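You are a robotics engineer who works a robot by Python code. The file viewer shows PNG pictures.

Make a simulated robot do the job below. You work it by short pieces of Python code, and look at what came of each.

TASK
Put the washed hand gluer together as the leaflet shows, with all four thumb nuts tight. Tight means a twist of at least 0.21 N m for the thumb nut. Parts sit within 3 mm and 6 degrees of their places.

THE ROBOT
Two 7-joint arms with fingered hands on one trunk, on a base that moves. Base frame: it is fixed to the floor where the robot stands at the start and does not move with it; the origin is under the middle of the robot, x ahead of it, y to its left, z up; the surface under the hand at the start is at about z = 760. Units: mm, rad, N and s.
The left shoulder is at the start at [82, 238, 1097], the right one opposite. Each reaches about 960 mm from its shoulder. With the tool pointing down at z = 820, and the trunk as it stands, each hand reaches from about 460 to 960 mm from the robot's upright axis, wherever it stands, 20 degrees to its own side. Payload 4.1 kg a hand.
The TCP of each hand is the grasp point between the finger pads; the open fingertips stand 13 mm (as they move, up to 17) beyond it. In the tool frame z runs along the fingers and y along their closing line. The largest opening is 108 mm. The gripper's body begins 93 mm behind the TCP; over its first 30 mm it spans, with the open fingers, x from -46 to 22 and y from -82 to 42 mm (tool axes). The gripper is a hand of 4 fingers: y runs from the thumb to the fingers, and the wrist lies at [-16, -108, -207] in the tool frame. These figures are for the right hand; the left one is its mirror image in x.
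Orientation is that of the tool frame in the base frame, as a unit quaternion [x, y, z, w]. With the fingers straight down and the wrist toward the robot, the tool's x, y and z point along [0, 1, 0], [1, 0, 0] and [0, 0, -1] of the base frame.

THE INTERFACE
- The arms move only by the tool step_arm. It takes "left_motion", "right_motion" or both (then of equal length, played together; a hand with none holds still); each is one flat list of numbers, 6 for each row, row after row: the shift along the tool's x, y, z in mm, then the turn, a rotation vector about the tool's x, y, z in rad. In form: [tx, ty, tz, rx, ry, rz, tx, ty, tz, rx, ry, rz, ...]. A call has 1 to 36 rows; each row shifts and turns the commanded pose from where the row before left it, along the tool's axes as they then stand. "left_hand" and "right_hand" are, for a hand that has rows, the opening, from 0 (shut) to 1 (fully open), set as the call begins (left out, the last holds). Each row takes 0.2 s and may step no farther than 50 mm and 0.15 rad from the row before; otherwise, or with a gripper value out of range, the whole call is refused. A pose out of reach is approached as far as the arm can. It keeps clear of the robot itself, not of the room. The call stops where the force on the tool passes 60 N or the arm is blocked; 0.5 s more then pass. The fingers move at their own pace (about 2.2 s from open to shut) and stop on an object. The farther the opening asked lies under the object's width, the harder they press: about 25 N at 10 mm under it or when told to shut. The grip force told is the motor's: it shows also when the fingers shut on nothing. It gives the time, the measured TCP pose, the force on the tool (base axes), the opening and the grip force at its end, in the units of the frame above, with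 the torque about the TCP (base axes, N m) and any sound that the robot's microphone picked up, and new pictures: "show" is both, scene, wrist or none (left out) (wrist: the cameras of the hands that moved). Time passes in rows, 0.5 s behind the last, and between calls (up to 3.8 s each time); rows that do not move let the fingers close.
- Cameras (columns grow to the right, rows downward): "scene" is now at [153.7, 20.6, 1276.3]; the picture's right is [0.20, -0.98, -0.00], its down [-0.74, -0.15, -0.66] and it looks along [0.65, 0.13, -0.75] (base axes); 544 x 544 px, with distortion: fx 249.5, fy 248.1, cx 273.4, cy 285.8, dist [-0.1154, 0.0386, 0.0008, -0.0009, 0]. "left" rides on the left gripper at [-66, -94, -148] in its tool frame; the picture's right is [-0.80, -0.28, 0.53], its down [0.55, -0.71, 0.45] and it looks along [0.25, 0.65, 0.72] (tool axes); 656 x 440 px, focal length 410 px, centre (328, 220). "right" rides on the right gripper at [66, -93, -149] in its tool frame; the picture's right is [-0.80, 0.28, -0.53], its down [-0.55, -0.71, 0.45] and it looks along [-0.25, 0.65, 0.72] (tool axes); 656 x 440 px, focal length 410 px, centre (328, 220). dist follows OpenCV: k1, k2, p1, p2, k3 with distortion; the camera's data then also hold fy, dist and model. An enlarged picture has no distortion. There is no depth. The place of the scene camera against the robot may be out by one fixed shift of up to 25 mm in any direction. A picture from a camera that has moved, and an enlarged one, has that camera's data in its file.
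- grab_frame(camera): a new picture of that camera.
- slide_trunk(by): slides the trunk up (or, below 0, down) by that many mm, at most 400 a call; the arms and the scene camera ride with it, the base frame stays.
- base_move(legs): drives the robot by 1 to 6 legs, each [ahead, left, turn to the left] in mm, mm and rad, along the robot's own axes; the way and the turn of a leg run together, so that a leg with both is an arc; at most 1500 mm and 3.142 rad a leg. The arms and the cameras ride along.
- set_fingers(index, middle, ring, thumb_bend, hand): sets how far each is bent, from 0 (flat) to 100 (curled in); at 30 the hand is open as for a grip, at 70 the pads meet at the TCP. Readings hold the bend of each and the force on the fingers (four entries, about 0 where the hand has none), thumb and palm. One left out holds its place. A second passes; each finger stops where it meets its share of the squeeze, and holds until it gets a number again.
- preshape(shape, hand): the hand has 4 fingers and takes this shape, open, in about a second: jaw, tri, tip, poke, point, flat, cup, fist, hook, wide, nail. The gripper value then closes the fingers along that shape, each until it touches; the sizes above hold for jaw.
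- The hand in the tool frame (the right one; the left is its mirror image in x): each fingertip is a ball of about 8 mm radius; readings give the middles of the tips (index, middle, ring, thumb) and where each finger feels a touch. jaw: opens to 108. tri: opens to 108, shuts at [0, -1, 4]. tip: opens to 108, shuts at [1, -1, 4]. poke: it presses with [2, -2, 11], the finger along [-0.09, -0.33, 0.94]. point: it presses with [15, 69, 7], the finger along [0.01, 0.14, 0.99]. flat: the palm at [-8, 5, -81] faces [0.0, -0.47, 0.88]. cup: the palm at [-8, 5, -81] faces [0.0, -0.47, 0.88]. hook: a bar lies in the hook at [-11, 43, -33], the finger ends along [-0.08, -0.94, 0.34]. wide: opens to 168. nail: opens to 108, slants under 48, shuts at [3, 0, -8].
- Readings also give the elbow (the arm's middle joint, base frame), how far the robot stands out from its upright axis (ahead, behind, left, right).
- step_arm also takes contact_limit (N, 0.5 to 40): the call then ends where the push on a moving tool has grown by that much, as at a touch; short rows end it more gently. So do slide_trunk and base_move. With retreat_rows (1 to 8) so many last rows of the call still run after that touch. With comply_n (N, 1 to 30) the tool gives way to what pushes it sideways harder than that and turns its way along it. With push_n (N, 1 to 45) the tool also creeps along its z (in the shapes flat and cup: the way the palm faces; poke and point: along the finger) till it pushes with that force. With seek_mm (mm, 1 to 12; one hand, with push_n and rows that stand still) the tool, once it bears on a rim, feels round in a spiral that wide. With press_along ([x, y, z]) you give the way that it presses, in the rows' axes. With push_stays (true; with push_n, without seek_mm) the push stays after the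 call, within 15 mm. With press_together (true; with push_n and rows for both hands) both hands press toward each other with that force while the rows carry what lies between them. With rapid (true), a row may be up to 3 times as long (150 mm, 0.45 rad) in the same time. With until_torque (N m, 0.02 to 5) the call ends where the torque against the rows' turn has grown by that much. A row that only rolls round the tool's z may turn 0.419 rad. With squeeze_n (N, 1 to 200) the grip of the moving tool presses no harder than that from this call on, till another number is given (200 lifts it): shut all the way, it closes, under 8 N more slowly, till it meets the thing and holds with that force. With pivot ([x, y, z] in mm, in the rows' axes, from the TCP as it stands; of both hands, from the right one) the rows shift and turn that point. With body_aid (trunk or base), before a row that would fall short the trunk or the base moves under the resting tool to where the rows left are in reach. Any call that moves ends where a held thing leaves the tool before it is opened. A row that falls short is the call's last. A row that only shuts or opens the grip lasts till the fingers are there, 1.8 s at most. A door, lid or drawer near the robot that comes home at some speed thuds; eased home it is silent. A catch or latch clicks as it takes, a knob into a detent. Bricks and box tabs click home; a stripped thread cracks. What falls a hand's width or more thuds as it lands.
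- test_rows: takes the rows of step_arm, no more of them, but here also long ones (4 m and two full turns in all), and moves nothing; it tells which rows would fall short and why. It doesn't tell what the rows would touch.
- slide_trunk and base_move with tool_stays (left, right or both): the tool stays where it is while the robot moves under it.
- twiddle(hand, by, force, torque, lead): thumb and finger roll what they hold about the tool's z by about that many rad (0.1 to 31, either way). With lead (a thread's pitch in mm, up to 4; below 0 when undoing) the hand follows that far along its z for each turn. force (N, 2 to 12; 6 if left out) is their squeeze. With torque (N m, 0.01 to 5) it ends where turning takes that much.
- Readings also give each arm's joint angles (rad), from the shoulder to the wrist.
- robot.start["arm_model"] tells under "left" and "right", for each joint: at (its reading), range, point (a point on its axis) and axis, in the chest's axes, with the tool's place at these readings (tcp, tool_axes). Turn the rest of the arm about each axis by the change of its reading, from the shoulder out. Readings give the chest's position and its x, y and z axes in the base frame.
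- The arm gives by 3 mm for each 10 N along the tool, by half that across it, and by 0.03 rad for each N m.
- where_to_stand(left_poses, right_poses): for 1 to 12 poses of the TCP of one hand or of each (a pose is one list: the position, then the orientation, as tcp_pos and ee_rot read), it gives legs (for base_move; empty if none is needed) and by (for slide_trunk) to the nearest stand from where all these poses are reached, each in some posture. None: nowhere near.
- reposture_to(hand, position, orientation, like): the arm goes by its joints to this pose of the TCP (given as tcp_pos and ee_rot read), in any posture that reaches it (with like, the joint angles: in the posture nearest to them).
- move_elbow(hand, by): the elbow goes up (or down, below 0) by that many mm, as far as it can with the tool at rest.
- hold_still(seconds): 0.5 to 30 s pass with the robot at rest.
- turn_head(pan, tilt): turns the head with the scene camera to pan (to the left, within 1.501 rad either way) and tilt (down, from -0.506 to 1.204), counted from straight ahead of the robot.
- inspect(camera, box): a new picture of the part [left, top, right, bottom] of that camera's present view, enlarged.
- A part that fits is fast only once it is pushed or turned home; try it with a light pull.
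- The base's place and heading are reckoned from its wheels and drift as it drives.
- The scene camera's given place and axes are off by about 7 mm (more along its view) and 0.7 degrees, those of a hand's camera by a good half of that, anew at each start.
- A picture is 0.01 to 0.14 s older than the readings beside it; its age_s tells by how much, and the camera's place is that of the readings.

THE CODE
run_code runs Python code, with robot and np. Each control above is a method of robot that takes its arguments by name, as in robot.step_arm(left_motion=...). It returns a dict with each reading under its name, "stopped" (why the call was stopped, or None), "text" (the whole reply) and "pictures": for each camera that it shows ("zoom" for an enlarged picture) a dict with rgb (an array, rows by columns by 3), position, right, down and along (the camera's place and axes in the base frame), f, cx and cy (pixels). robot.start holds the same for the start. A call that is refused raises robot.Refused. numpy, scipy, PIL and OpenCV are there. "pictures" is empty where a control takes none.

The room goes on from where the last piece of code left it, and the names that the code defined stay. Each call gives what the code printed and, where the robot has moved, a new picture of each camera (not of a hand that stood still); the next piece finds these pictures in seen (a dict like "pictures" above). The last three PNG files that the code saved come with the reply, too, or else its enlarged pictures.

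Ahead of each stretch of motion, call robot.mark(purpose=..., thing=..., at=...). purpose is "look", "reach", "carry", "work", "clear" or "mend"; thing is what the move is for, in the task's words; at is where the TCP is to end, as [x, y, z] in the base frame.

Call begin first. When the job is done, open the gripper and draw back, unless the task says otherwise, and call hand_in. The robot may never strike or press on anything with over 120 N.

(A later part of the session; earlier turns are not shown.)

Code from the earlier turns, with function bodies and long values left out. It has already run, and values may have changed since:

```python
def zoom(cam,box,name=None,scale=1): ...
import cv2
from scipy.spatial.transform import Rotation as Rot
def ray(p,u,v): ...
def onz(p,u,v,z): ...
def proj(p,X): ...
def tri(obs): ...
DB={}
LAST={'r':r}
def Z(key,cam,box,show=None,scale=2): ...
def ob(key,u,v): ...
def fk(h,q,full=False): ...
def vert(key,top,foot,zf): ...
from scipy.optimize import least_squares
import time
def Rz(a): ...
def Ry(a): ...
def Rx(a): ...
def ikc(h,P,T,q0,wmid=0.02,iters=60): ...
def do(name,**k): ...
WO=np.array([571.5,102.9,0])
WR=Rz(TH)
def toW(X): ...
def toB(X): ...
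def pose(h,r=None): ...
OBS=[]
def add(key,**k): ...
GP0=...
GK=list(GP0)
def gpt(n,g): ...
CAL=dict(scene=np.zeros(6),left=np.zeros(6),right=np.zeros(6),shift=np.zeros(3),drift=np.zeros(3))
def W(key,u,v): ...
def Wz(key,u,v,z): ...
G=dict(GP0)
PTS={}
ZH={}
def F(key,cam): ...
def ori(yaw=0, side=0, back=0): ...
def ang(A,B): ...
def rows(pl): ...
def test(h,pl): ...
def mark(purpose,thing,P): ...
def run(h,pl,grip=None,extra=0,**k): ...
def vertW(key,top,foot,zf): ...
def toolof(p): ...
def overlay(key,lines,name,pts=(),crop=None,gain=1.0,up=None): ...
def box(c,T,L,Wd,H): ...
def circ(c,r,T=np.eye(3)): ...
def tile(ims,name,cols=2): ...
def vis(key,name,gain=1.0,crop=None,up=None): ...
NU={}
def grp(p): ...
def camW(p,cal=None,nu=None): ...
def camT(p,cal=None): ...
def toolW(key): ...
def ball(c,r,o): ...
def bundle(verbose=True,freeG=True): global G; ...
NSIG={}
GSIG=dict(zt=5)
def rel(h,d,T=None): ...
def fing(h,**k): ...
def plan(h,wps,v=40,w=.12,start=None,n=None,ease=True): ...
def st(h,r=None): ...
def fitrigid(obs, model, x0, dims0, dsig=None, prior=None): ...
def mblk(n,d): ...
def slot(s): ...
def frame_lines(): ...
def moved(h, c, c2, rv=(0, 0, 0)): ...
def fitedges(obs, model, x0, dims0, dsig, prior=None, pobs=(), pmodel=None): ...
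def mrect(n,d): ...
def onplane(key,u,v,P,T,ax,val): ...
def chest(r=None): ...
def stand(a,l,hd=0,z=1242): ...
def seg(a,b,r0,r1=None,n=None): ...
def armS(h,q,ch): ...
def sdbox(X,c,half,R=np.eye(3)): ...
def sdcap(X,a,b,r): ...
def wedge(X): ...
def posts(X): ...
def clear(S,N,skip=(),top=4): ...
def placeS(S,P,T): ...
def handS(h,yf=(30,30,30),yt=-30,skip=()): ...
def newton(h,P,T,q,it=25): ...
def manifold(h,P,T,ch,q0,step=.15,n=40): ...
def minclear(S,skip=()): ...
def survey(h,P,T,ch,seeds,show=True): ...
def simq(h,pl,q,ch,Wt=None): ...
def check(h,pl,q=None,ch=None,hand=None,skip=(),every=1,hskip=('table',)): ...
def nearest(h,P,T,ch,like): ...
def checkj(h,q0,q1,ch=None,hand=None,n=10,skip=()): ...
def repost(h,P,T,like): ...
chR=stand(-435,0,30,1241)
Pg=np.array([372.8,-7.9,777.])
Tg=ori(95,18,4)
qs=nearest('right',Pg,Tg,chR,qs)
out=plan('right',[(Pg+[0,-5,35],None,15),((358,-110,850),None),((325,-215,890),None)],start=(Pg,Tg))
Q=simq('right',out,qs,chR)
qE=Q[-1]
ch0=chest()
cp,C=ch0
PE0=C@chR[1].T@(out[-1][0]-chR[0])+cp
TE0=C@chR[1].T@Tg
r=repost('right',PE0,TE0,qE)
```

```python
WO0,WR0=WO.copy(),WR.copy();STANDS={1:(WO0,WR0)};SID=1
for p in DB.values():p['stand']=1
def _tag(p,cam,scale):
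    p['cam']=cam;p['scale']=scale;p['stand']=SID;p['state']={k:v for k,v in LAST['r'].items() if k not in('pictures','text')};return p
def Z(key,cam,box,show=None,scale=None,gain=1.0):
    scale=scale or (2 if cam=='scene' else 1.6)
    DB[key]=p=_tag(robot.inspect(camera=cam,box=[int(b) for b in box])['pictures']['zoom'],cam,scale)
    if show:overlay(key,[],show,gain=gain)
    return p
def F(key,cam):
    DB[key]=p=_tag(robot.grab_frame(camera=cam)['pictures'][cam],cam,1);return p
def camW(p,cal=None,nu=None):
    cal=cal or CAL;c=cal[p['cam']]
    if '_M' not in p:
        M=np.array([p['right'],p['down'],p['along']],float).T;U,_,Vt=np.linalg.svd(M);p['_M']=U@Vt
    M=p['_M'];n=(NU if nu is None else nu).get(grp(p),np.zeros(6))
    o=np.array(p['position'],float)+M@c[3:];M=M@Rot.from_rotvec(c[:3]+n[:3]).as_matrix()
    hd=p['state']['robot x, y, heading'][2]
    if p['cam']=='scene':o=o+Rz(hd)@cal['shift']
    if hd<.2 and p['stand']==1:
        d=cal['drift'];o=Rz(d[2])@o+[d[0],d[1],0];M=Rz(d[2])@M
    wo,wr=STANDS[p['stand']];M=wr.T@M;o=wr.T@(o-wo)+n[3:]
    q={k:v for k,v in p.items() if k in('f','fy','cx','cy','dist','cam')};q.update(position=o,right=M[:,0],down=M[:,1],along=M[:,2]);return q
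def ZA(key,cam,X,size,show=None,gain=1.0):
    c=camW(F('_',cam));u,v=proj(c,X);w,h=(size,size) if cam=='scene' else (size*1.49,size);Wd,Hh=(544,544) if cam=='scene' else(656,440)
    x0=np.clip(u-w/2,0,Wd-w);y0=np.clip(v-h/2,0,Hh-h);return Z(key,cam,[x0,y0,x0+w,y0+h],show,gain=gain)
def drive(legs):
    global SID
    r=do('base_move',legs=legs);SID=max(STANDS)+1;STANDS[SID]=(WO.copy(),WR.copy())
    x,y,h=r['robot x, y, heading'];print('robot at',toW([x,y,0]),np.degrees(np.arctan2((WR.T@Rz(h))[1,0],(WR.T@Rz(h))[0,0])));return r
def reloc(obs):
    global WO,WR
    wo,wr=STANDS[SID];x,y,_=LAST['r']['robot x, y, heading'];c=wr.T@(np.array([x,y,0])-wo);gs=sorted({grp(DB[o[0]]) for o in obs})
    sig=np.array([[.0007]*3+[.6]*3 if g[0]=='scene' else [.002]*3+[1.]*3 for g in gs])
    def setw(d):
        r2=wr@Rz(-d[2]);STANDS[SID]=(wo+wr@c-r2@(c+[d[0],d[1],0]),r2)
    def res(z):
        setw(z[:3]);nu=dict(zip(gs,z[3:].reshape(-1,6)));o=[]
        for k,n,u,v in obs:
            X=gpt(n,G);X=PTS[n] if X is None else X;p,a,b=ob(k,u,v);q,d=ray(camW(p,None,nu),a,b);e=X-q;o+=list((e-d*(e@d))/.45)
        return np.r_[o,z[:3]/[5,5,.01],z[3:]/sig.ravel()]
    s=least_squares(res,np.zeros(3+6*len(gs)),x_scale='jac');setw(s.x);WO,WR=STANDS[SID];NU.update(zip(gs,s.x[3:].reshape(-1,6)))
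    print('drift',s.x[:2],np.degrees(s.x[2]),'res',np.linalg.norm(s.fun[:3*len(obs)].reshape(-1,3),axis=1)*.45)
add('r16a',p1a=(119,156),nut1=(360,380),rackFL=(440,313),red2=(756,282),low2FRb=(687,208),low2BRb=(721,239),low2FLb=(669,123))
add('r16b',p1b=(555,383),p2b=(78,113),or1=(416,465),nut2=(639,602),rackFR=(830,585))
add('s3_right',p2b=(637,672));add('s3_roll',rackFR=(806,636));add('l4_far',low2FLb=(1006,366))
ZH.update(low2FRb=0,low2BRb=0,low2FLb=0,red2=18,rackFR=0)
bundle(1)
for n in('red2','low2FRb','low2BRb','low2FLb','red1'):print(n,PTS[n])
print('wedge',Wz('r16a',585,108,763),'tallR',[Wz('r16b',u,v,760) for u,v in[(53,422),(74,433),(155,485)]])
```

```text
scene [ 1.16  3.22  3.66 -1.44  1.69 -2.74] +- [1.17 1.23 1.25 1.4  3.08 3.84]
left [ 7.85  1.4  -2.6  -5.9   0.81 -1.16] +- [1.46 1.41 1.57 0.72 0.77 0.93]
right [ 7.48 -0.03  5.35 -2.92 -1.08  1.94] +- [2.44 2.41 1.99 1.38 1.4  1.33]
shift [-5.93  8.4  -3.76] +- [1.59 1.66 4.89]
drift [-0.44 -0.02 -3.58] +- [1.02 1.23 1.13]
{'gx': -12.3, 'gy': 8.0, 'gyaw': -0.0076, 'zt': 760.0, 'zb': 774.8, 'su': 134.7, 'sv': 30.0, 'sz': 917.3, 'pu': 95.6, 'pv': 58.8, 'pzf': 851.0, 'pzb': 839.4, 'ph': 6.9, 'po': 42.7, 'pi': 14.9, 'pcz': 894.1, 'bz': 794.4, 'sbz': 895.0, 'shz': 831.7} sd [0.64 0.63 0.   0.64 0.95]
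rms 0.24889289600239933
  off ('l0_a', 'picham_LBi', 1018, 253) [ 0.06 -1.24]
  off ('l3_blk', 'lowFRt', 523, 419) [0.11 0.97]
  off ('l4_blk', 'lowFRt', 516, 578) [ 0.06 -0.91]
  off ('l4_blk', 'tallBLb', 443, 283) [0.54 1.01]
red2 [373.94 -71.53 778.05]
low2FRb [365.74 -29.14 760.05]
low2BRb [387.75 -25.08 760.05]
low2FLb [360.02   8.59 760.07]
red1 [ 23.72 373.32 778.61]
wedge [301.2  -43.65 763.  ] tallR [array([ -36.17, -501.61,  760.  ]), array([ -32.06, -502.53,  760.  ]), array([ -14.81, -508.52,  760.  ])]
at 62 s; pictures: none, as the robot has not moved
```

```python
def tipS(h,y):
    S,N=handS(h,(y,30,30),-y,skip=('middle','ring'));m=np.array([n=='index' for n in N]);sg=1 if h=='right' else -1
    S[m,0]-=sg*8*np.clip((S[m,2]+85)/89,0,1)
    ex=seg((-11,29,-85),(-11,20,-36),12,10)+seg((-11,20,-36),(-10,-4,-36),10,9)+seg((-33,29,-85),(-30,18,-42),12,10)+seg((-30,18,-42),(-28,-8,-44),10,9)
    ex=np.array(ex,float);ex[:,0]*=sg
    return np.r_[S,ex],N+['curled']*len(ex)
Tr=ori(95,14,3);Pr=np.array([373.9,-71.5,775.])
Ein=(np.array([325,-215,890.]),Tg)
pl=plan('right',[((365,-105,845),Tr),(Pr+[0,0,30],Tr,15),(Pr,Tr,10)],start=Ein)
Q=check('right',pl,q=LAST['r']['right_joint angles'],ch=stand(-435,0,30,1237),hand=tipS('right',24),every=2)
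pl=plan('right',[(Pr+[0,-5,40],Tr,15),((350,-170,865),Tr),((270,-290,865),ori(100,14,3)),((180,-340,820),ori(105,14,3)),((175,-340,775),None,15)],start=(Pr,Tr))
Q=check('right',pl,q=Q[-1],ch=stand(-435,0,30,1237),hand=tipS('right',24),every=2)
```

```text
0 [ 325. -215.  890.] [ 0.62  1.61 -1.35  1.41 -0.19  0.67  0.89] lim2 0.95 el [  15. -449. 1253.] (75, 'wrist', 'wall') (53, 'thumb', 'silver') 
2 [ 342. -172.  881.] [ 0.74  1.52 -1.4   1.34 -0.28  0.66  1.02] lim2 1.05 el [  40. -424. 1235.] (54, 'wrist', 'wall') (41, 'curled', 'wall') 
4 [ 362. -116.  853.] [ 0.84  1.37 -1.48  1.22 -0.35  0.66  1.13] lim3 1.09 el [  72. -382. 1205.] (28, 'wrist', 'wall') (20, 'curled', 'wall') 
6 [369. -92. 835.] [ 0.86  1.29 -1.5   1.16 -0.35  0.66  1.15] lim3 1.07 el [  83. -360. 1189.] (20, 'wrist', 'wall') (12, 'curled', 'wall') 
8 [373. -74. 815.] [ 0.86  1.23 -1.5   1.1  -0.35  0.64  1.14] lim3 1.06 el [  90. -343. 1172.] (15, 'wrist', 'wall') (7, 'curled', 'wall') 
10 [374. -72. 794.] [ 0.84  1.18 -1.5   1.05 -0.33  0.64  1.1 ] lim4 1.02 el [  90. -335. 1156.] (14, 'wrist', 'wall') (7, 'curled', 'wall') 
12 [374. -72. 778.] [ 0.81  1.15 -1.49  1.01 -0.32  0.65  1.07] lim4 0.98 el [  90. -330. 1144.] (14, 'wrist', 'wall') (7, 'curled', 'wall') 
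13 [374. -72. 775.] [ 0.81  1.15 -1.49  1.01 -0.32  0.65  1.07] lim4 0.97 el [  90. -329. 1141.] (14, 'wrist', 'wall') (7, 'curled', 'wall') 
0 [374. -72. 775.] [ 0.81  1.15 -1.49  1.01 -0.32  0.65  1.07] lim4 0.97 el [  90. -329. 1141.] (14, 'wrist', 'wall') (7, 'curled', 'wall') 
2 [374. -73. 794.] [ 0.83  1.19 -1.49  1.05 -0.33  0.65  1.1 ] lim4 1.02 el [  90. -336. 1156.] (14, 'wrist', 'wall') (7, 'curled', 'wall') 
4 [373. -82. 825.] [ 0.87  1.25 -1.5   1.12 -0.35  0.65  1.14] lim3 1.06 el [  88. -350. 1179.] (15, 'wrist', 'wall') (7, 'curled', 'wall') 
6 [ 360. -139.  859.] [ 0.82  1.4  -1.47  1.22 -0.33  0.7   1.11] lim3 1.10 el [  65. -392. 1212.] (28, 'wrist', 'wall') (21, 'curled', 'wall') 
8 [ 330. -212.  865.] [ 0.69  1.53 -1.41  1.28 -0.25  0.76  0.95] lim2 1.04 el [  33. -431. 1232.] (53, 'wrist', 'wall') (29, 'thumb', 'silver') 
10 [ 284. -276.  865.] [ 0.52  1.65 -1.36  1.37 -0.13  0.81  0.76] lim2 0.91 el [  -2. -462. 1257.] (92, 'wrist', 'wall') (31, 'index', 'yellow') 
12 [ 222. -321.  853.] [ 0.34  1.76 -1.35  1.51  0.01  0.8   0.5 ] lim2 0.81 el [ -31. -481. 1285.] (147, 'wrist', 'wall') (17, 'thumb', 'yellow') 
14 [ 180. -340.  821.] [ 0.23  1.76 -1.37  1.56  0.1   0.78  0.32] lim2 0.81 el [ -39. -487. 1282.] (172, 'wrist', 'yellow') (33, 'thumb', 'yellow') 
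16 [ 176. -340.  791.] [ 0.22  1.7  -1.38  1.52  0.11  0.77  0.28] lim2 0.87 el [ -35. -487. 1259.] (147, 'wrist', 'yellow') (35, 'thumb', 'rack') 
18 [ 175. -340.  775.] [ 0.21  1.66 -1.38  1.49  0.11  0.76  0.27] lim2 0.90 el [ -33. -486. 1245.] (132, 'wrist', 'yellow') (30, 'curled', 'yellow')
at 62 s; pictures: none, as the robot has not moved
```

```python
mark('reach','second red sleeve',(325,-215,890))
r=drive([[47.4,-11.8,0.529]]);st('right')
F('r17','right');F('s17','scene')
ZA('s17g','scene',[G['gx'],G['gy'],820],150,'b.png');ZA('r17a','right',[372,-40,770],170,'a.png',gain=1.8);
```

```text
robot at [-433.75   -3.07    0.  ] 29.67921378777664
right t 63.6 P [ 322.53 -224.92  891.  ] F [0.78 0.74 0.4 ] M [0.05 0.02 0.  ] w 103.8 grip 0.0 ff [0.0, 0.0, 0.1, 0.1, 0.1, 0.0]
   q [0.625, 1.611, -1.347, 1.41, -0.187, 0.67, 0.888] elbow [   9.28 -458.07 1253.1 ] chest z 1237.6
at 64 s; pictures: scene, right, left, b.png, a.png
```

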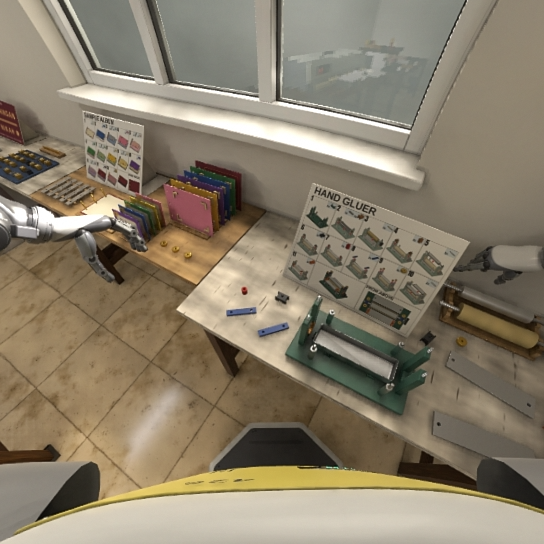

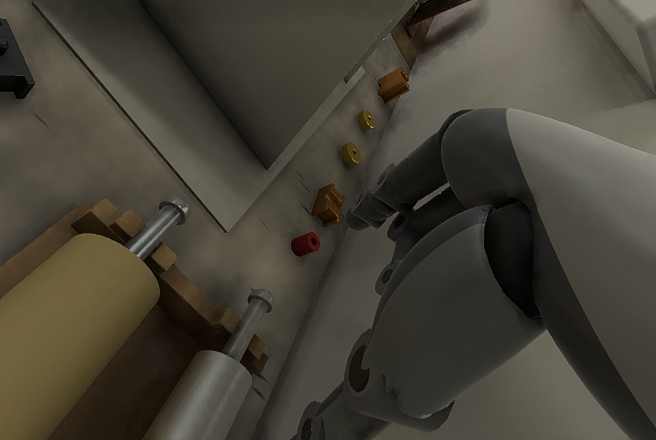

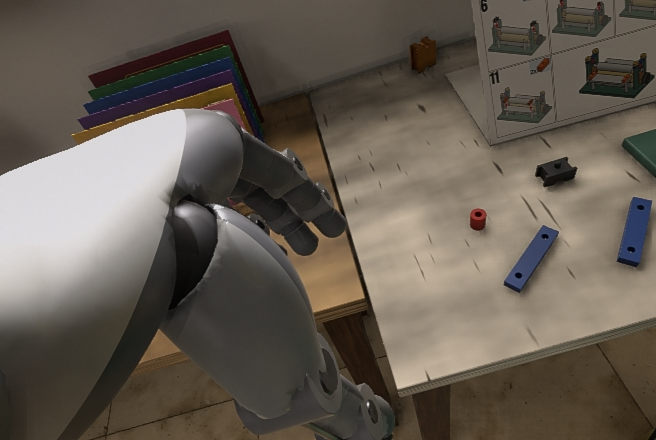

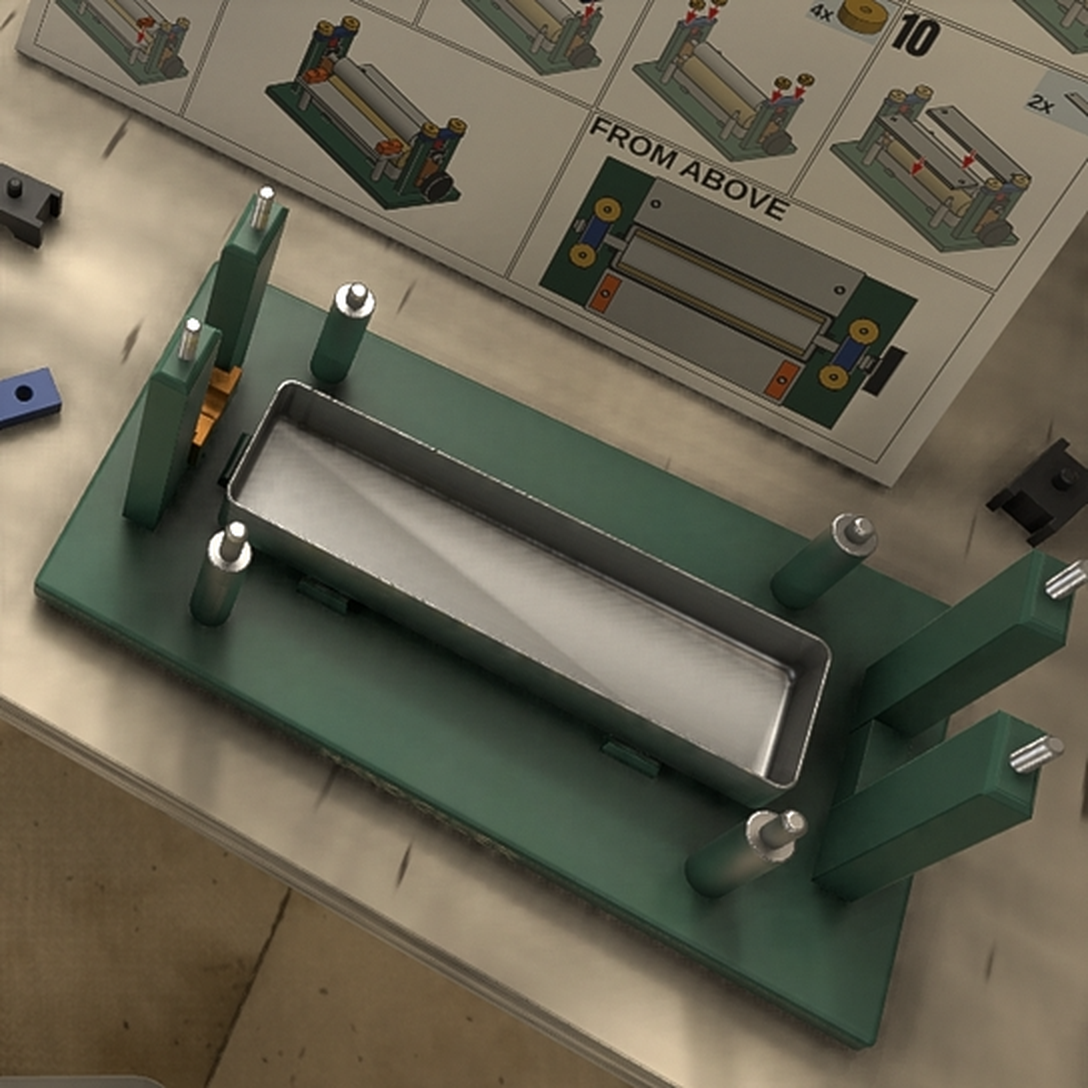

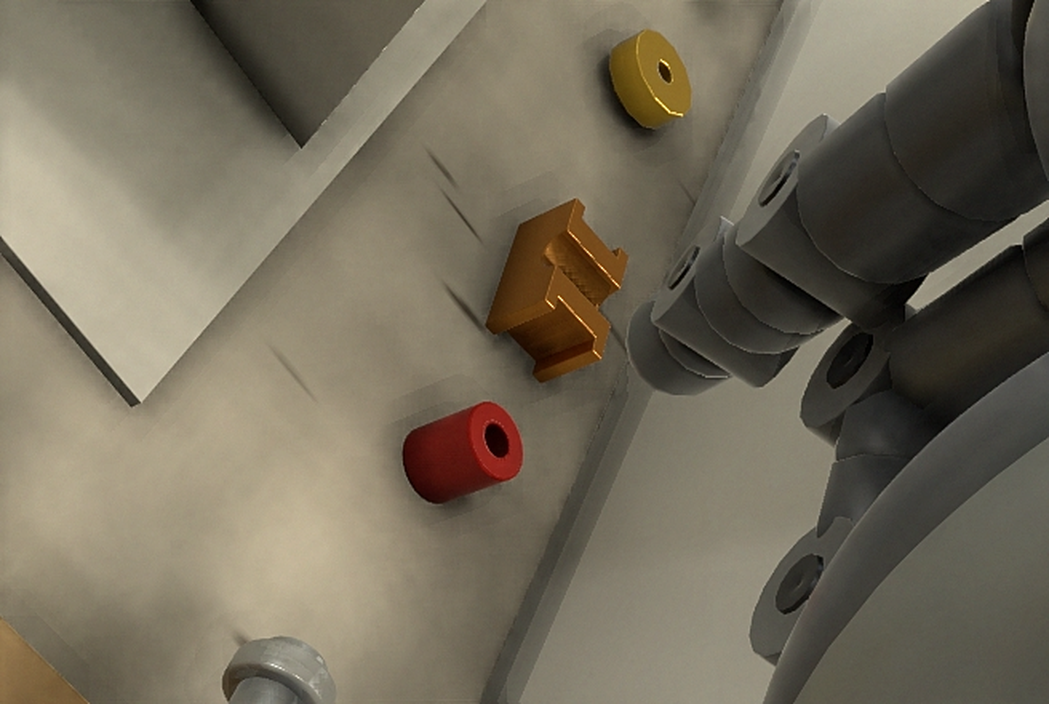

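```python
Z('l17','left',[400,20,656,300],'a.png');Z('r17b','right',[140,60,430,320],'b.png',gain=1.6)
sob=[('s17g',n,u,v) for n,(u,v) in dict(stud_LB=(266,192),stud_LF=(193,324),stud_RF=(1055,746),pin_LB=(358,291),pin_LF=(235,529),pin_RB=(858,524),pin_RF=(793,821),blackL=(14,183),b2b=(24,393),leafBL=(17,53)).items()]
for k,n,u,v in sob:
    X=gpt(n,G);X=PTS[n] if X is None else X;print(n,Wz(k,u,v,X[2])-X)
for n,(u,v) in dict(red2=(496,438),low2FRb=(486,327),low2BRb=(541,383),low2FLb=(520,225)).items():print(n,Wz('r17a',u,v,PTS[n][2])-PTS[n])
```

```text
stud_LB [-6.26 -7.39  0.  ]
stud_LF [-6.22 -7.45  0.  ]
stud_RF [-8.05 -7.64  0.  ]
pin_LB [-6.95 -7.31  0.  ]
pin_LF [-6.59 -6.38  0.  ]
pin_RB [-7.78 -5.67  0.  ]
pin_RF [-7.66 -6.7   0.  ]
blackL [-5.59 -7.06  0.  ]
b2b [-6.19 -7.58  0.  ]
leafBL [-6.98 -8.87  0.  ]
red2 [-4.51 -6.26  0.  ]
low2FRb [-1.21 -4.58  0.  ]
low2BRb [-1.61 -5.45  0.  ]
low2FLb [-0.88 -5.09  0.  ]
at 64 s; pictures: a.png, b.png
```

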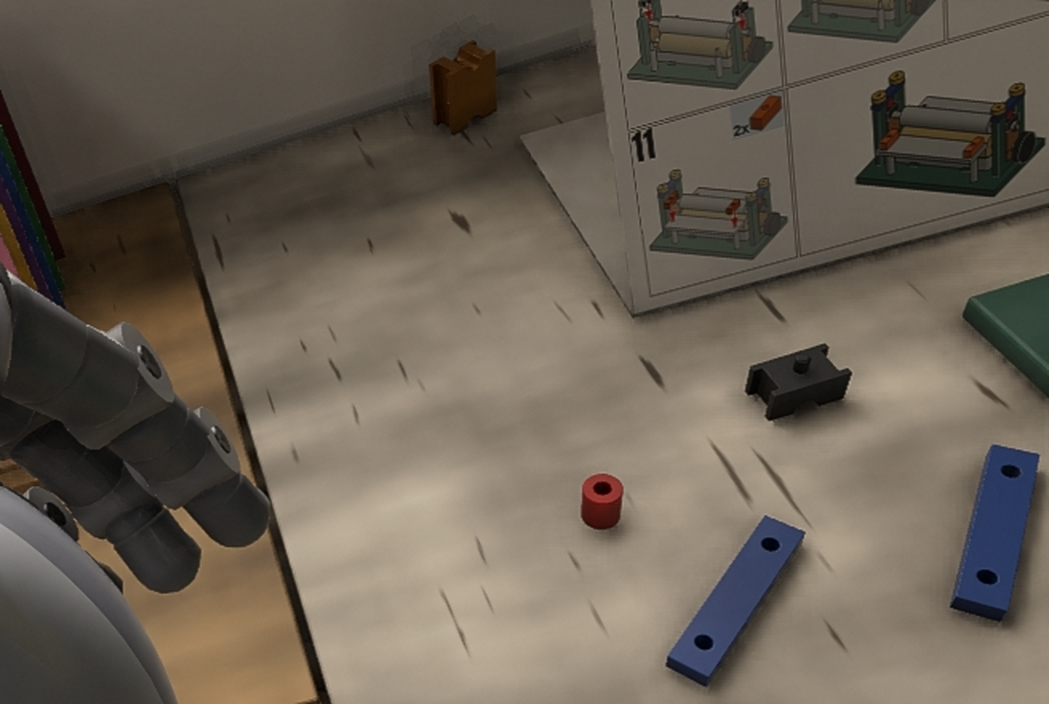

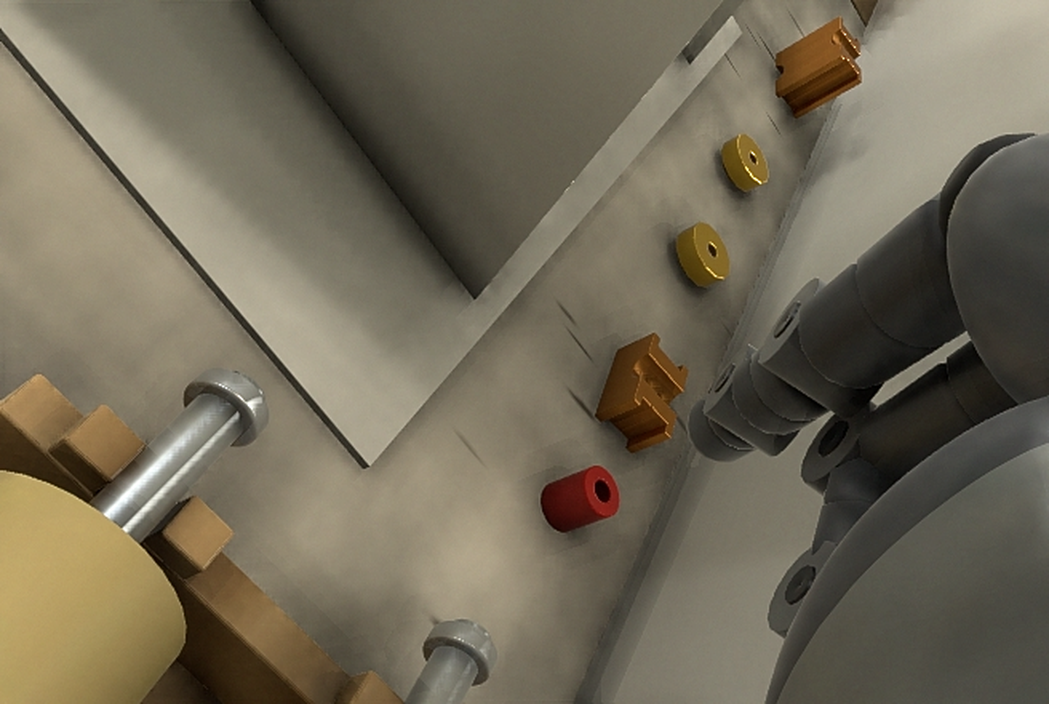

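```python
lob=[('l17',n,u,v) for n,(u,v) in dict(red1=(602,487),blackL=(802,357),b1a=(703,642),b1b=(770,544),b2a=(987,577),b2b=(1010,471),tallFLb=(453,135),leafBL=(633,315)).items()]
for k,n,u,v in lob:
    X=PTS[n];print(n,Wz(k,u,v,X[2])-X)
print('shift if fixed to the floor: change',WR.T@(Rz(.426)@CAL['shift']-Rz(LAST['r']['robot x, y, heading'][2])@CAL['shift']))
```

```text
red1 [ 2.   -0.92  0.  ]
blackL [ 2.25 -0.77  0.  ]
b1a [ 1.69 -0.38  0.  ]
b1b [ 1.36 -0.61  0.  ]
b2a [1.13 0.56 0.  ]
b2b [ 0.87 -0.75  0.  ]
tallFLb [-0.41 -0.39  0.  ]
leafBL [0.76 1.25 0.  ]
shift if fixed to the floor: change [3.42 4.07 0.  ]
at 64 s; pictures: none, as the robot has not moved
```

```python
CPR=dict(scene=[.009]*3+[4,4,7],left=[.005]*3+[2.5,2.5,4],right=[.005]*3+[2.5,2.5,4],shift=[10]*3,shiftW=[12,12,.01],drift=[4,4,.008])
CAL['shiftW']=np.zeros(3)
ST0={1:(WO0,WR0,np.zeros(3))}
def newstand():
    global SID
    x,y,_=LAST['r']['robot x, y, heading'];ST0[SID]=(WO.copy(),WR.copy(),toW([x,y,0]));CAL['d%d'%SID]=np.zeros(3);CPR['d%d'%SID]=[4,4,.008]
newstand()
def standW(s,cal):
    wo,wr,c=ST0[s];d=cal.get('d%d'%s)
    if d is None:return wo,wr
    r2=wr@Rz(-d[2]);return wo+wr@c-r2@(c+[d[0],d[1],0]),r2
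def drive(legs):
    global SID
    r=do('base_move',legs=legs);SID=max(ST0)+1;newstand()
    x,y,h=r['robot x, y, heading'];print('robot at',toW([x,y,0]),np.degrees(np.arctan2((WR.T@Rz(h))[1,0],(WR.T@Rz(h))[0,0])));return r
def camW(p,cal=None,nu=None):
    cal=cal or CAL;c=cal[p['cam']]
    if '_M' not in p:
        M=np.array([p['right'],p['down'],p['along']],float).T;U,_,Vt=np.linalg.svd(M);p['_M']=U@Vt
    M=p['_M'];n=(NU if nu is None else nu).get(grp(p),np.zeros(6))
    o=np.array(p['position'],float)+M@c[3:];M=M@cv2.Rodrigues(c[:3]+n[:3])[0]
    hd=p['state']['robot x, y, heading'][2]
    if p['cam']=='scene':o=o+Rz(hd)@cal['shift']+cal['shiftW']
    if hd<.2 and p['stand']==1:
        d=cal['drift'];o=Rz(d[2])@o+[d[0],d[1],0];M=Rz(d[2])@M
    wo,wr=standW(p['stand'],cal);M=wr.T@M;o=wr.T@(o-wo)+n[3:]
    q={k:v for k,v in p.items() if k in('f','fy','cx','cy','dist','cam')};q.update(position=o,right=M[:,0],down=M[:,1],along=M[:,2]);return q
def Rz(a):c,s=np.cos(a),np.sin(a);return np.array([[c,-s,0],[s,c,0],[0,0,1.]])
def bundle(verbose=1):
    global G,WO,WR
    names=sorted({o[1] for o in OBS if gpt(o[1],G) is None});keys=sorted({o[0] for o in OBS});gs=sorted({grp(DB[k]) for k in keys})
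    for n in names:
        if n not in PTS:
            oo=[o for o in OBS if o[1]==n]
            PTS[n]=tri([W(o[0],o[2],o[3]) for o in oo])[0] if len({grp(DB[o[0]]) for o in oo})>1 else Wz(oo[0][0],oo[0][2],oo[0][3],G['zt']+ZH.get(n,10))
    CK=list(CPR);ci=np.r_[0,np.cumsum([len(CPR[k]) for k in CK])];i0=ci[-1];i1=i0+len(GK);i2=i1+6*len(gs)
    x=np.concatenate([CAL[k] for k in CK]+[[G[k] for k in GK],np.ravel([NU.get(g,np.zeros(6)) for g in gs]),np.ravel([PTS[n] for n in names])]).astype(float)
    def un(x):return {k:x[ci[j]:ci[j+1]] for j,k in enumerate(CK)},dict(zip(GK,x[i0:i1])),dict(zip(gs,x[i1:i2].reshape(-1,6))),dict(zip(names,x[i2:].reshape(-1,3)))
    gi=np.array([gs.index(grp(DB[o[0]])) for o in OBS]);xy=[]
    for k,n,u,v in OBS:
        p,a,b=ob(k,u,v);d=ray(dict(p,right=np.eye(3)[0],down=np.eye(3)[1],along=np.eye(3)[2]),a,b)[1];xy.append(d[:2]/d[2])
    xy=np.array(xy);rep={grp(DB[k]):k for k in keys};sg=np.array([.5 if DB[o[0]]['cam']=='scene' else .4 for o in OBS])
    gn=sorted({o[1] for o in OBS}-set(names));pi=np.array([(names+gn).index(o[1]) for o in OBS]);zi=[j for j,n in enumerate(names) if n in ZH];zh=np.array([ZH[names[j]] for j in zi])
    nsig=np.array([NSIG.get(g,[.0007]*3+[.6]*3 if g[0]=='scene' else [.002]*3+[1.]*3) for g in gs]).ravel();csig=np.concatenate([CPR[k] for k in CK])
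    g0=np.array([GP0[k] for k in GK]);gsig=np.array([GSIG.get(k,40) for k in GK]);C={}
    def cam1(x,j):
        cal,_,nu,_=un(x);c=camW(DB[rep[gs[j]]],cal,nu);return np.r_[[c['position']],[c['right'],c['down'],c['along']]]
    def res(x,j=None,raw=False):
        if j is None or j<i0:
            cal,_,nu,_=un(x);cs=[camW(DB[rep[q]],cal,nu) for q in gs];A=np.array([[c['position'],c['right'],c['down'],c['along']] for c in cs])
        else:
            A=C['A']
            if i1<=j<i2:A=A.copy();A[(j-i1)//6]=cam1(x,(j-i1)//6)
        if j is None or i0<=j<i1:g=dict(zip(GK,x[i0:i1]));B=np.array([gpt(n,g) for n in gn])
        else:B=C['B']
        if j is None:C['A']=A;C['B']=B
        P=x[i2:].reshape(-1,3);X=np.r_[P,B][pi];c=np.einsum('nij,nj->ni',A[gi,1:],X-A[gi,0]);e=c[:,:2]-xy*c[:,2:]
        if raw:return e
        return np.concatenate([(e/sg[:,None]).ravel(),x[:i0]/csig,(x[i0:i1]-g0)/gsig,x[i1:i2]/nsig,(P[zi,2]-x[i0+GK.index('zt')]-zh)/.3,(P[:,2]-780)/200])
    no=2*len(OBS)
    for it in range(6):
        f=res(x);J=np.zeros((len(f),len(x)))
        for j in range(len(x)):
            y=x.copy();y[j]+=1e-5;J[:,j]=(res(y,j)-f)/1e-5
        w=np.ones(len(f));w[:no]=1/np.sqrt(1+(f[:no]/2)**2) if it>0 else 1
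        H=J.T@(J*w[:,None]);s=np.linalg.solve(H,-J.T@(w*f));x+=s
        if np.abs(s).max()<.03:break
    sd=np.sqrt(np.diag(np.linalg.inv(H)));cal,g,nu,P=un(x);CAL.update({k:v.copy() for k,v in cal.items()});G=g;PTS.update(P);NU.update(nu);WO,WR=standW(SID,CAL)
    e=res(x,None,True)
    if verbose:
        cs=un(sd)[0]
        for k,v in CAL.items():
            if verbose<2 and k not in('d%d'%SID,):continue
            m=np.array([1e3]*3+[1]*3 if len(v)==6 else ([1,1,1e3] if k[0]=='d' else [1,1,1]));print(k,v*m,'+-',cs[k]*m)
        print({k:round(float(v),4 if k=='gyaw' else 1) for k,v in G.items() if verbose>1 or k in('gx','gy','gyaw','sz','zb')},'rms %.2f'%np.sqrt(np.mean(np.square(e))))
        for o,a in zip(OBS[-40:],e[-40:]):
            if np.abs(a).max()>1:print('  off',o,a)
OBS+=sob+lob
add('r17a',red2=(496,438),low2FRb=(486,327),low2BRb=(541,383),low2FLb=(520,225),nutB=(665,71),wedgeR=(302,147),standBR=(137,406))
add('r17b',nutA=(753,157),tallFRb=(779,98),standBL=(741,32));add('l4_far',nutA=(348,467),nutB=(707,363));add('r16a',wedgeR=(585,108));add('r0_a',standBR=(152,118))
OBS[:]=[o for o in OBS if o[1]!='tallFRb'];ZH.pop('red2')
t0=time.time();bundle(2);print(time.time()-t0)
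for n in('red2','low2FRb','low2BRb','low2FLb','nutA','nutB','wedgeR','standBR','standBL'):print(n,PTS[n])
print(toolW('r17a')[0],pose('right')[0])
```

```text
scene [ 1.    4.17  4.36  4.31  1.75 -1.14] +- [1.14 1.17 1.16 1.73 3.04 3.84]
left [ 9.01  1.67 -2.04 -6.12  0.89 -1.61] +- [1.35 1.33 1.48 0.67 0.74 0.91]
right [ 6.43  2.1   5.98 -3.29 -1.24  1.53] +- [2.25 2.15 1.9  1.25 1.3  1.29]
shift [ 0.79  0.57 -1.77] +- [2.27 2.13 4.75]
drift [-0.07  0.48 -3.55] +- [1.   1.2  1.11]
shiftW [-12.86   9.93  -0.  ] +- [2.64 2.49 0.01]
d2 [ 0.7  -0.38  4.23] +- [1.13 1.44 1.21]
{'gx': -12.3, 'gy': 8.1, 'gyaw': -0.0086, 'zt': 760.0, 'zb': 775.1, 'su': 134.8, 'sv': 30.0, 'sz': 917.7, 'pu': 95.7, 'pv': 58.9, 'pzf': 851.4, 'pzb': 839.6, 'ph': 6.9, 'po': 42.8, 'pi': 14.9, 'pcz': 894.5, 'bz': 794.6, 'sbz': 895.0, 'shz': 831.9} rms 0.27
  off ('s17g', 'pin_RB', 858, 524) [1.58 0.59]
0.22598028182983398
red2 [370.5  -76.38 780.13]
low2FRb [366.76 -29.14 759.97]
low2BRb [388.5  -25.65 760.01]
low2FLb [361.1    8.34 760.05]
nutA [367.82 185.96 774.46]
nutB [370.96  94.55 774.07]
wedgeR [301.33 -44.69 763.3 ]
standBR [ 307.57 -127.04  760.5 ]
standBL [329.8  291.64 763.63]
[ 323.38 -222.82  890.93] [ 324.17 -222.09  891.  ]
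at 64 s; pictures: none, as the robot has not moved
```

```python
Tr=ori(95,15,0);Pr=np.r_[PTS['red2'][:2],771.5]-Tr@[0,0,4]
pl=plan('right',[((360,-110,845),Tr),(Pr+[0,0,26],Tr,18)],v=35)
Q=check('right',pl,hand=tipS('right',26),every=2)
mark('reach','second red sleeve',Pr)
r=run('right',pl,grip=0.35,extra=3);print(r['right_fingertips'])
def tipsW(key,h):
    P,T=toolW(key);return [P+T@np.array(t) for t in LAST['r'][h+'_fingertips']]
def cyl(c,r,H,T=np.eye(3)):return circ(c,r,T)+circ(np.array(c)+T@[0,0,H],r,T)
ZA('r18','right',Pr,170);o=camW(DB['r18'])['position'];tp=tipsW('r18','right')
overlay('r18',cyl([*PTS['red2'][:2],760],9,20)+ball(tp[0],8,o)+ball(tp[3],8,o),'a.png',gain=1.8);print(toolW('r18')[0])
```

```text
0 [ 324. -222.  891.] [ 0.62  1.61 -1.35  1.41 -0.19  0.67  0.89] lim2 0.95 el [  12. -458. 1253.] (77, 'wrist', 'wall') (54, 'thumb', 'silver') 
2 [ 338. -182.  883.] [ 0.74  1.53 -1.41  1.37 -0.3   0.64  1.03] lim2 1.03 el [  35. -436. 1240.] (61, 'wrist', 'wall') (46, 'curled', 'wall') 
4 [ 356. -125.  856.] [ 0.86  1.39 -1.5   1.27 -0.4   0.61  1.18] lim3 1.06 el [  68. -394. 1215.] (41, 'wrist', 'wall') (26, 'curled', 'wall') 
6 [364. -96. 831.] [ 0.89  1.3  -1.53  1.2  -0.42  0.59  1.21] lim3 1.03 el [  83. -368. 1196.] (32, 'wrist', 'wall') (17, 'curled', 'wall') 
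8 [369. -79. 807.] [ 0.88  1.23 -1.54  1.13 -0.41  0.58  1.19] lim3 1.03 el [  90. -351. 1175.] (27, 'wrist', 'wall') (13, 'curled', 'wall') 
9 [369. -76. 801.] [ 0.87  1.21 -1.54  1.12 -0.41  0.58  1.19] lim3 1.03 el [  91. -347. 1171.] (26, 'wrist', 'wall') (12, 'curled', 'wall') 
right t 66.1 P [369.12 -76.11 800.6 ] F [ 0.64  0.92 -0.4 ] M [0.01 0.03 0.  ] w 36.2 grip 0.1 ff [0.0, 0.0, 0.0, 0.1, 0.1, 0.0]
   q [0.873, 1.215, -1.527, 1.119, -0.419, 0.578, 1.19] elbow [  93.83 -344.75 1171.5 ] chest z 1238.1
   err [-0.34  0.36 -0.76] rot deg [-0.4  -0.02  0.16]
    ["right joints allow a turn about the tool's z of: [3.84, -4.712]"]
[[0.1, 24.9, 4.7], [-10.2, -4.2, -51.5], [-27.1, -6.9, -60.8], [-1.9, -26.8, 3.0]]
[369.32 -77.01 800.71]
at 66 s; pictures: scene, right, a.png
```

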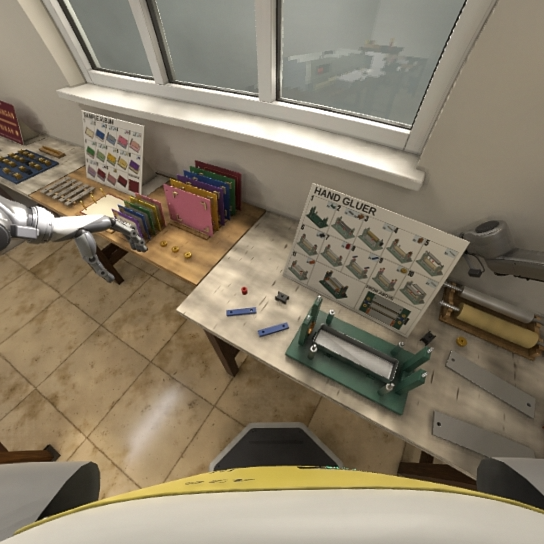

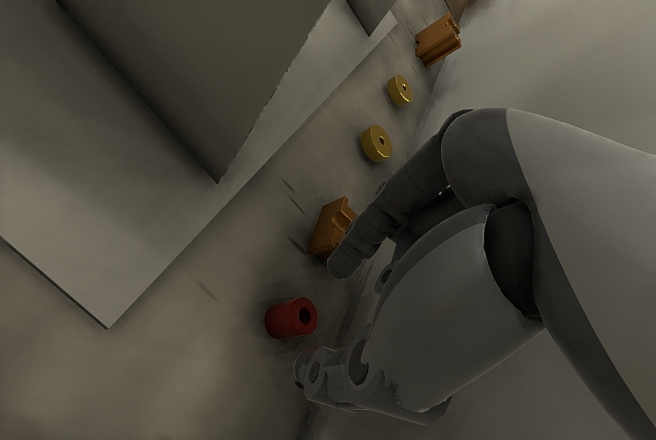

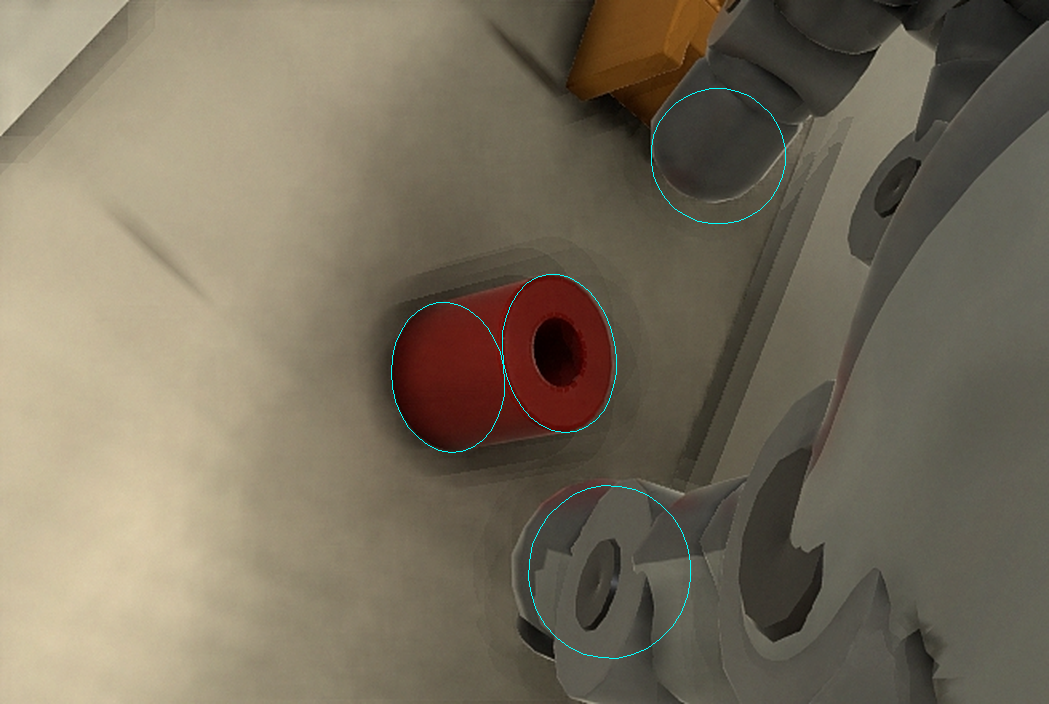

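```python
def est(h,key):return (pose(h)[0]+toolW(key)[0])/2
def goto(h,key,P,T=None):return (pose(h)[0]+np.array(P,float)-est(h,key),T)
add('r18',red2=(559,352),low2FRb=(567,88))
r=run('right',plan('right',[goto('right','r18',Pr+[-.5,0,0],Tr)],v=8),contact_limit=3)
r=run('right',[pose('right')],grip=0,extra=1,squeeze_n=8);print(r['right_fingertips'])
ZA('r19','right',Pr,170,'a.png',gain=1.8);
```

```text
right t 67.7 P [368.31 -76.95 775.7 ] F [-0.2  -0.68  0.3 ] M [-0.02  0.02 -0.01] w 36.2 grip 0.1 ff [0.1, 0.0, 0.0, 0.0, 0.0, 0.1]
   q [0.819, 1.169, -1.494, 1.072, -0.387, 0.567, 1.136] elbow [  87.2  -339.54 1147.3 ] chest z 1238.1
   err [-0.57 -0.93  0.39] rot deg [ 0.38 -0.02 -0.43]
    ["right joints allow a turn about the tool's z of: [4.189, -4.538]"]
right t 69.4 P [368.12 -76.86 775.7 ] F [-0.18  0.08 -0.2 ] M [-0.04  0.01 -0.05] w 11.5 grip 8.4 ff [7.2, 0.0, 0.0, 0.0, 7.2, 0.0]
   q [0.819, 1.169, -1.494, 1.073, -0.389, 0.567, 1.136] elbow [  87.2  -339.54 1147.3 ] chest z 1238.1
   right_touch [[1.1, 5.8, 5.5], None, None, [-0.9, -10.0, 3.1]]
   err [-0.18  0.08  0.  ] rot deg [0. 0. 0.]
    ["right joints allow a turn about the tool's z of: [4.189, -4.538]"]
[[0.2, 11.1, 5.5], [-9.2, -2.6, -54.7], [-27.0, -7.0, -65.5], [0.3, -17.1, 3.6]]
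at 69 s; pictures: scene, right, a.png
```

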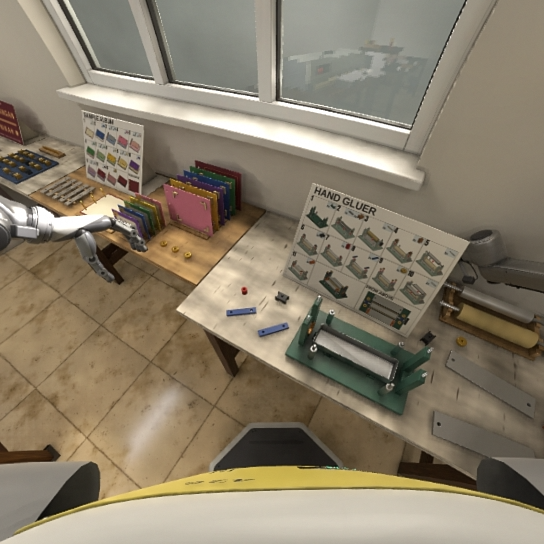

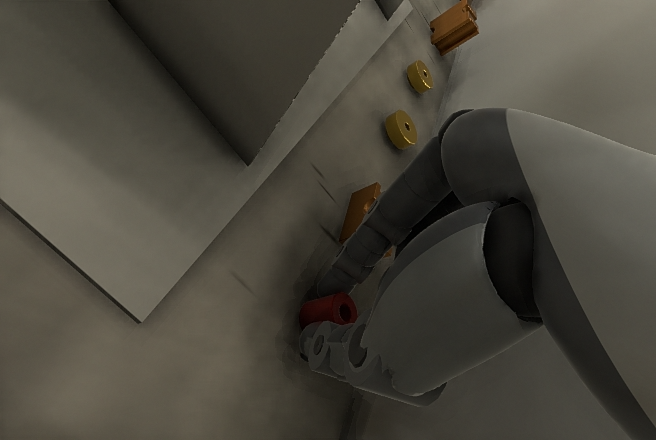

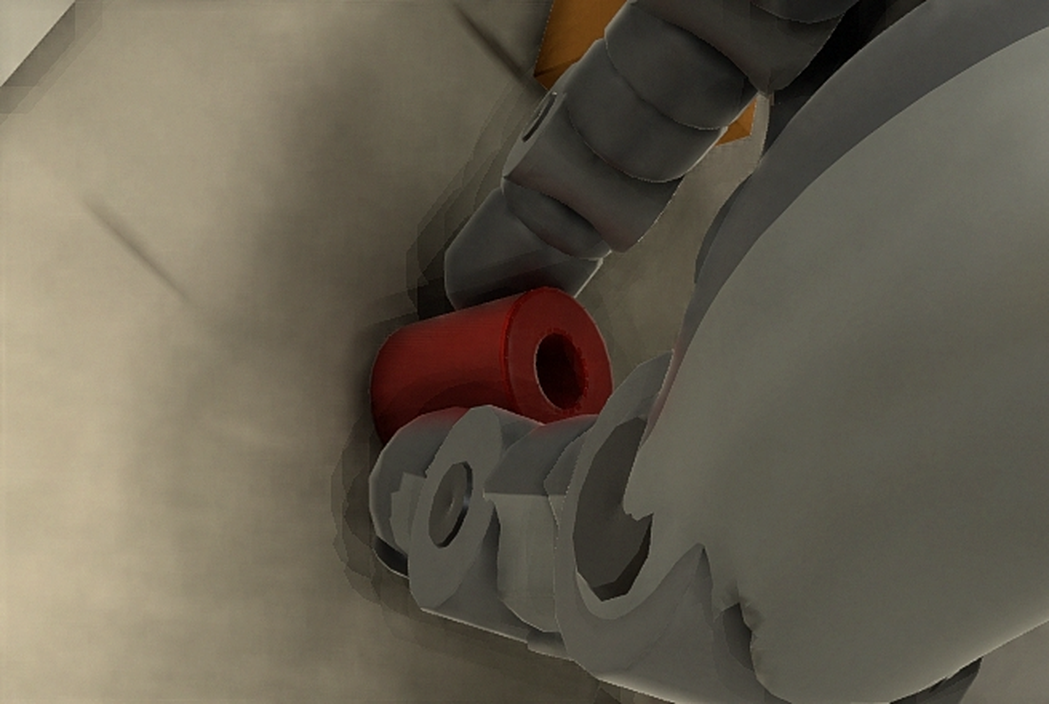

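```python
def fitcyl(obs,x0,r,H,prior=(20,20,20,.3,.3)):
    # obs: (key,kind,pts): 'top'/'bot' rim points, 'hole' centre of top, 'side' silhouette points; x0: bottom centre
    RR=[(ray(*W(k,u,v)),kind) for k,kind,uv in obs for u,v in uv]
    def res(x):
        ax=Rot.from_rotvec([x[3],x[4],0]).apply([0,0,1]);o=[]
        for (p,d),kind in RR:
            c=x[:3]+ax*(0 if kind=='bot' else H)
            if kind=='side':n=np.cross(d,ax);o.append(abs((c-p)@n)/np.linalg.norm(n)-r)
            elif kind=='hole':e=c-p;o+=list(e-d*(e@d))
            else:
                X=p+d*((c-p)@ax)/(d@ax);o.append((np.linalg.norm(X-c)-r)*.8)
        return np.r_[np.array(o)/.25,(x-np.r_[x0,0,0])/prior]
    s=least_squares(res,np.r_[x0,0,0]);sd=np.sqrt(np.diag(np.linalg.inv(s.jac.T@s.jac)))
    print('bottom',s.x[:3],'tilt',np.degrees(s.x[3:]),'sd',sd[:3],np.degrees(sd[3:]),'res',s.fun[:-5]*.25);return s.x
fitcyl([('r19','hole',[(561,371)]),('r19','top',[(506,350),(611,380),(548,287)]),('r19','bot',[(371,390),(385,345)]),('r19','side',[(430,318),(500,297)])],[370,-78,760],9,20,prior=(20,20,.5,.3,.3))
p,T=pose('right');Td=Rz(np.radians(10))@T;Pd=np.array([175,-340,p[2]])
pl=plan('right',[(p+[-2,-5,40],None,18),((350,-170,868),None),((270,-290,872),Rz(np.radians(5))@T),((185,-338,835),Td),(Pd+[0,0,7],None,18)],v=38)
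Q=check('right',pl,hand=tipS('right',16),every=3)
mark('carry','second red sleeve',Pd)
r=run('right',pl,extra=1)
ZA('r20','right',Pd,170,'a.png',gain=1.6);
```

```text
bottom [371.14 -78.86 759.57] tilt [-2.87  0.33] sd [0.41 0.57 0.47] [1.41 0.83] res [ 0.01  0.07  0.07 -0.09 -0.45 -0.06 -0.32 -0.32  0.16  0.17]
0 [368. -77. 776.] [ 0.82  1.17 -1.49  1.07 -0.39  0.57  1.14] lim4 1.04 el [  89. -341. 1150.] (27, 'wrist', 'wall') (13, 'curled', 'wall') 
3 [366. -81. 814.] [ 0.88  1.25 -1.52  1.16 -0.42  0.57  1.21] lim3 1.04 el [  89. -354. 1181.] (28, 'wrist', 'wall') (15, 'curled', 'wall') 
6 [ 354. -154.  865.] [ 0.84  1.44 -1.48  1.28 -0.39  0.65  1.16] lim3 1.09 el [  60. -406. 1225.] (40, 'wrist', 'wall') (28, 'curled', 'wall') 
9 [ 307. -249.  871.] [ 0.63  1.61 -1.39  1.38 -0.25  0.72  0.91] lim2 0.95 el [  12. -457. 1254.] (79, 'wrist', 'wall') (40, 'thumb', 'silver') 
12 [ 227. -318.  863.] [ 0.37  1.78 -1.35  1.56 -0.03  0.72  0.56] lim2 0.78 el [ -33. -487. 1296.] (149, 'wrist', 'wall') (25, 'thumb', 'yellow') 
15 [ 179. -339.  818.] [ 0.24  1.77 -1.37  1.62  0.1   0.68  0.31] lim2 0.79 el [ -41. -493. 1288.] (175, 'wrist', 'yellow') (36, 'thumb', 'yellow') 
18 [ 175. -340.  783.] [ 0.22  1.7  -1.38  1.57  0.12  0.66  0.26] lim2 0.87 el [ -36. -493. 1259.] (144, 'wrist', 'yellow') (34, 'curled', 'yellow') 
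right t 73.5 P [ 176.52 -340.72  781.6 ] F [-0.43 -0.46 -0.6 ] M [ 0.   -0.01 -0.02] w 12.3 grip 7.9 ff [7.6, 0.0, 0.1, 0.0, 7.6, 0.0]
   q [0.241, 1.7, -1.4, 1.569, 0.127, 0.667, 0.26] elbow [ -35.25 -489.72 1258.7 ] chest z 1233.4
   right_touch [[1.0, 5.2, 3.7], None, None, [-0.7, -10.7, 2.6]]
   err [ 1.52 -0.72 -1.1 ] rot deg [0.02 0.05 0.02]
    ["right joints allow a turn about the tool's z of: [1.745, -3.665]"]
at 74 s; pictures: scene, right, a.png
```

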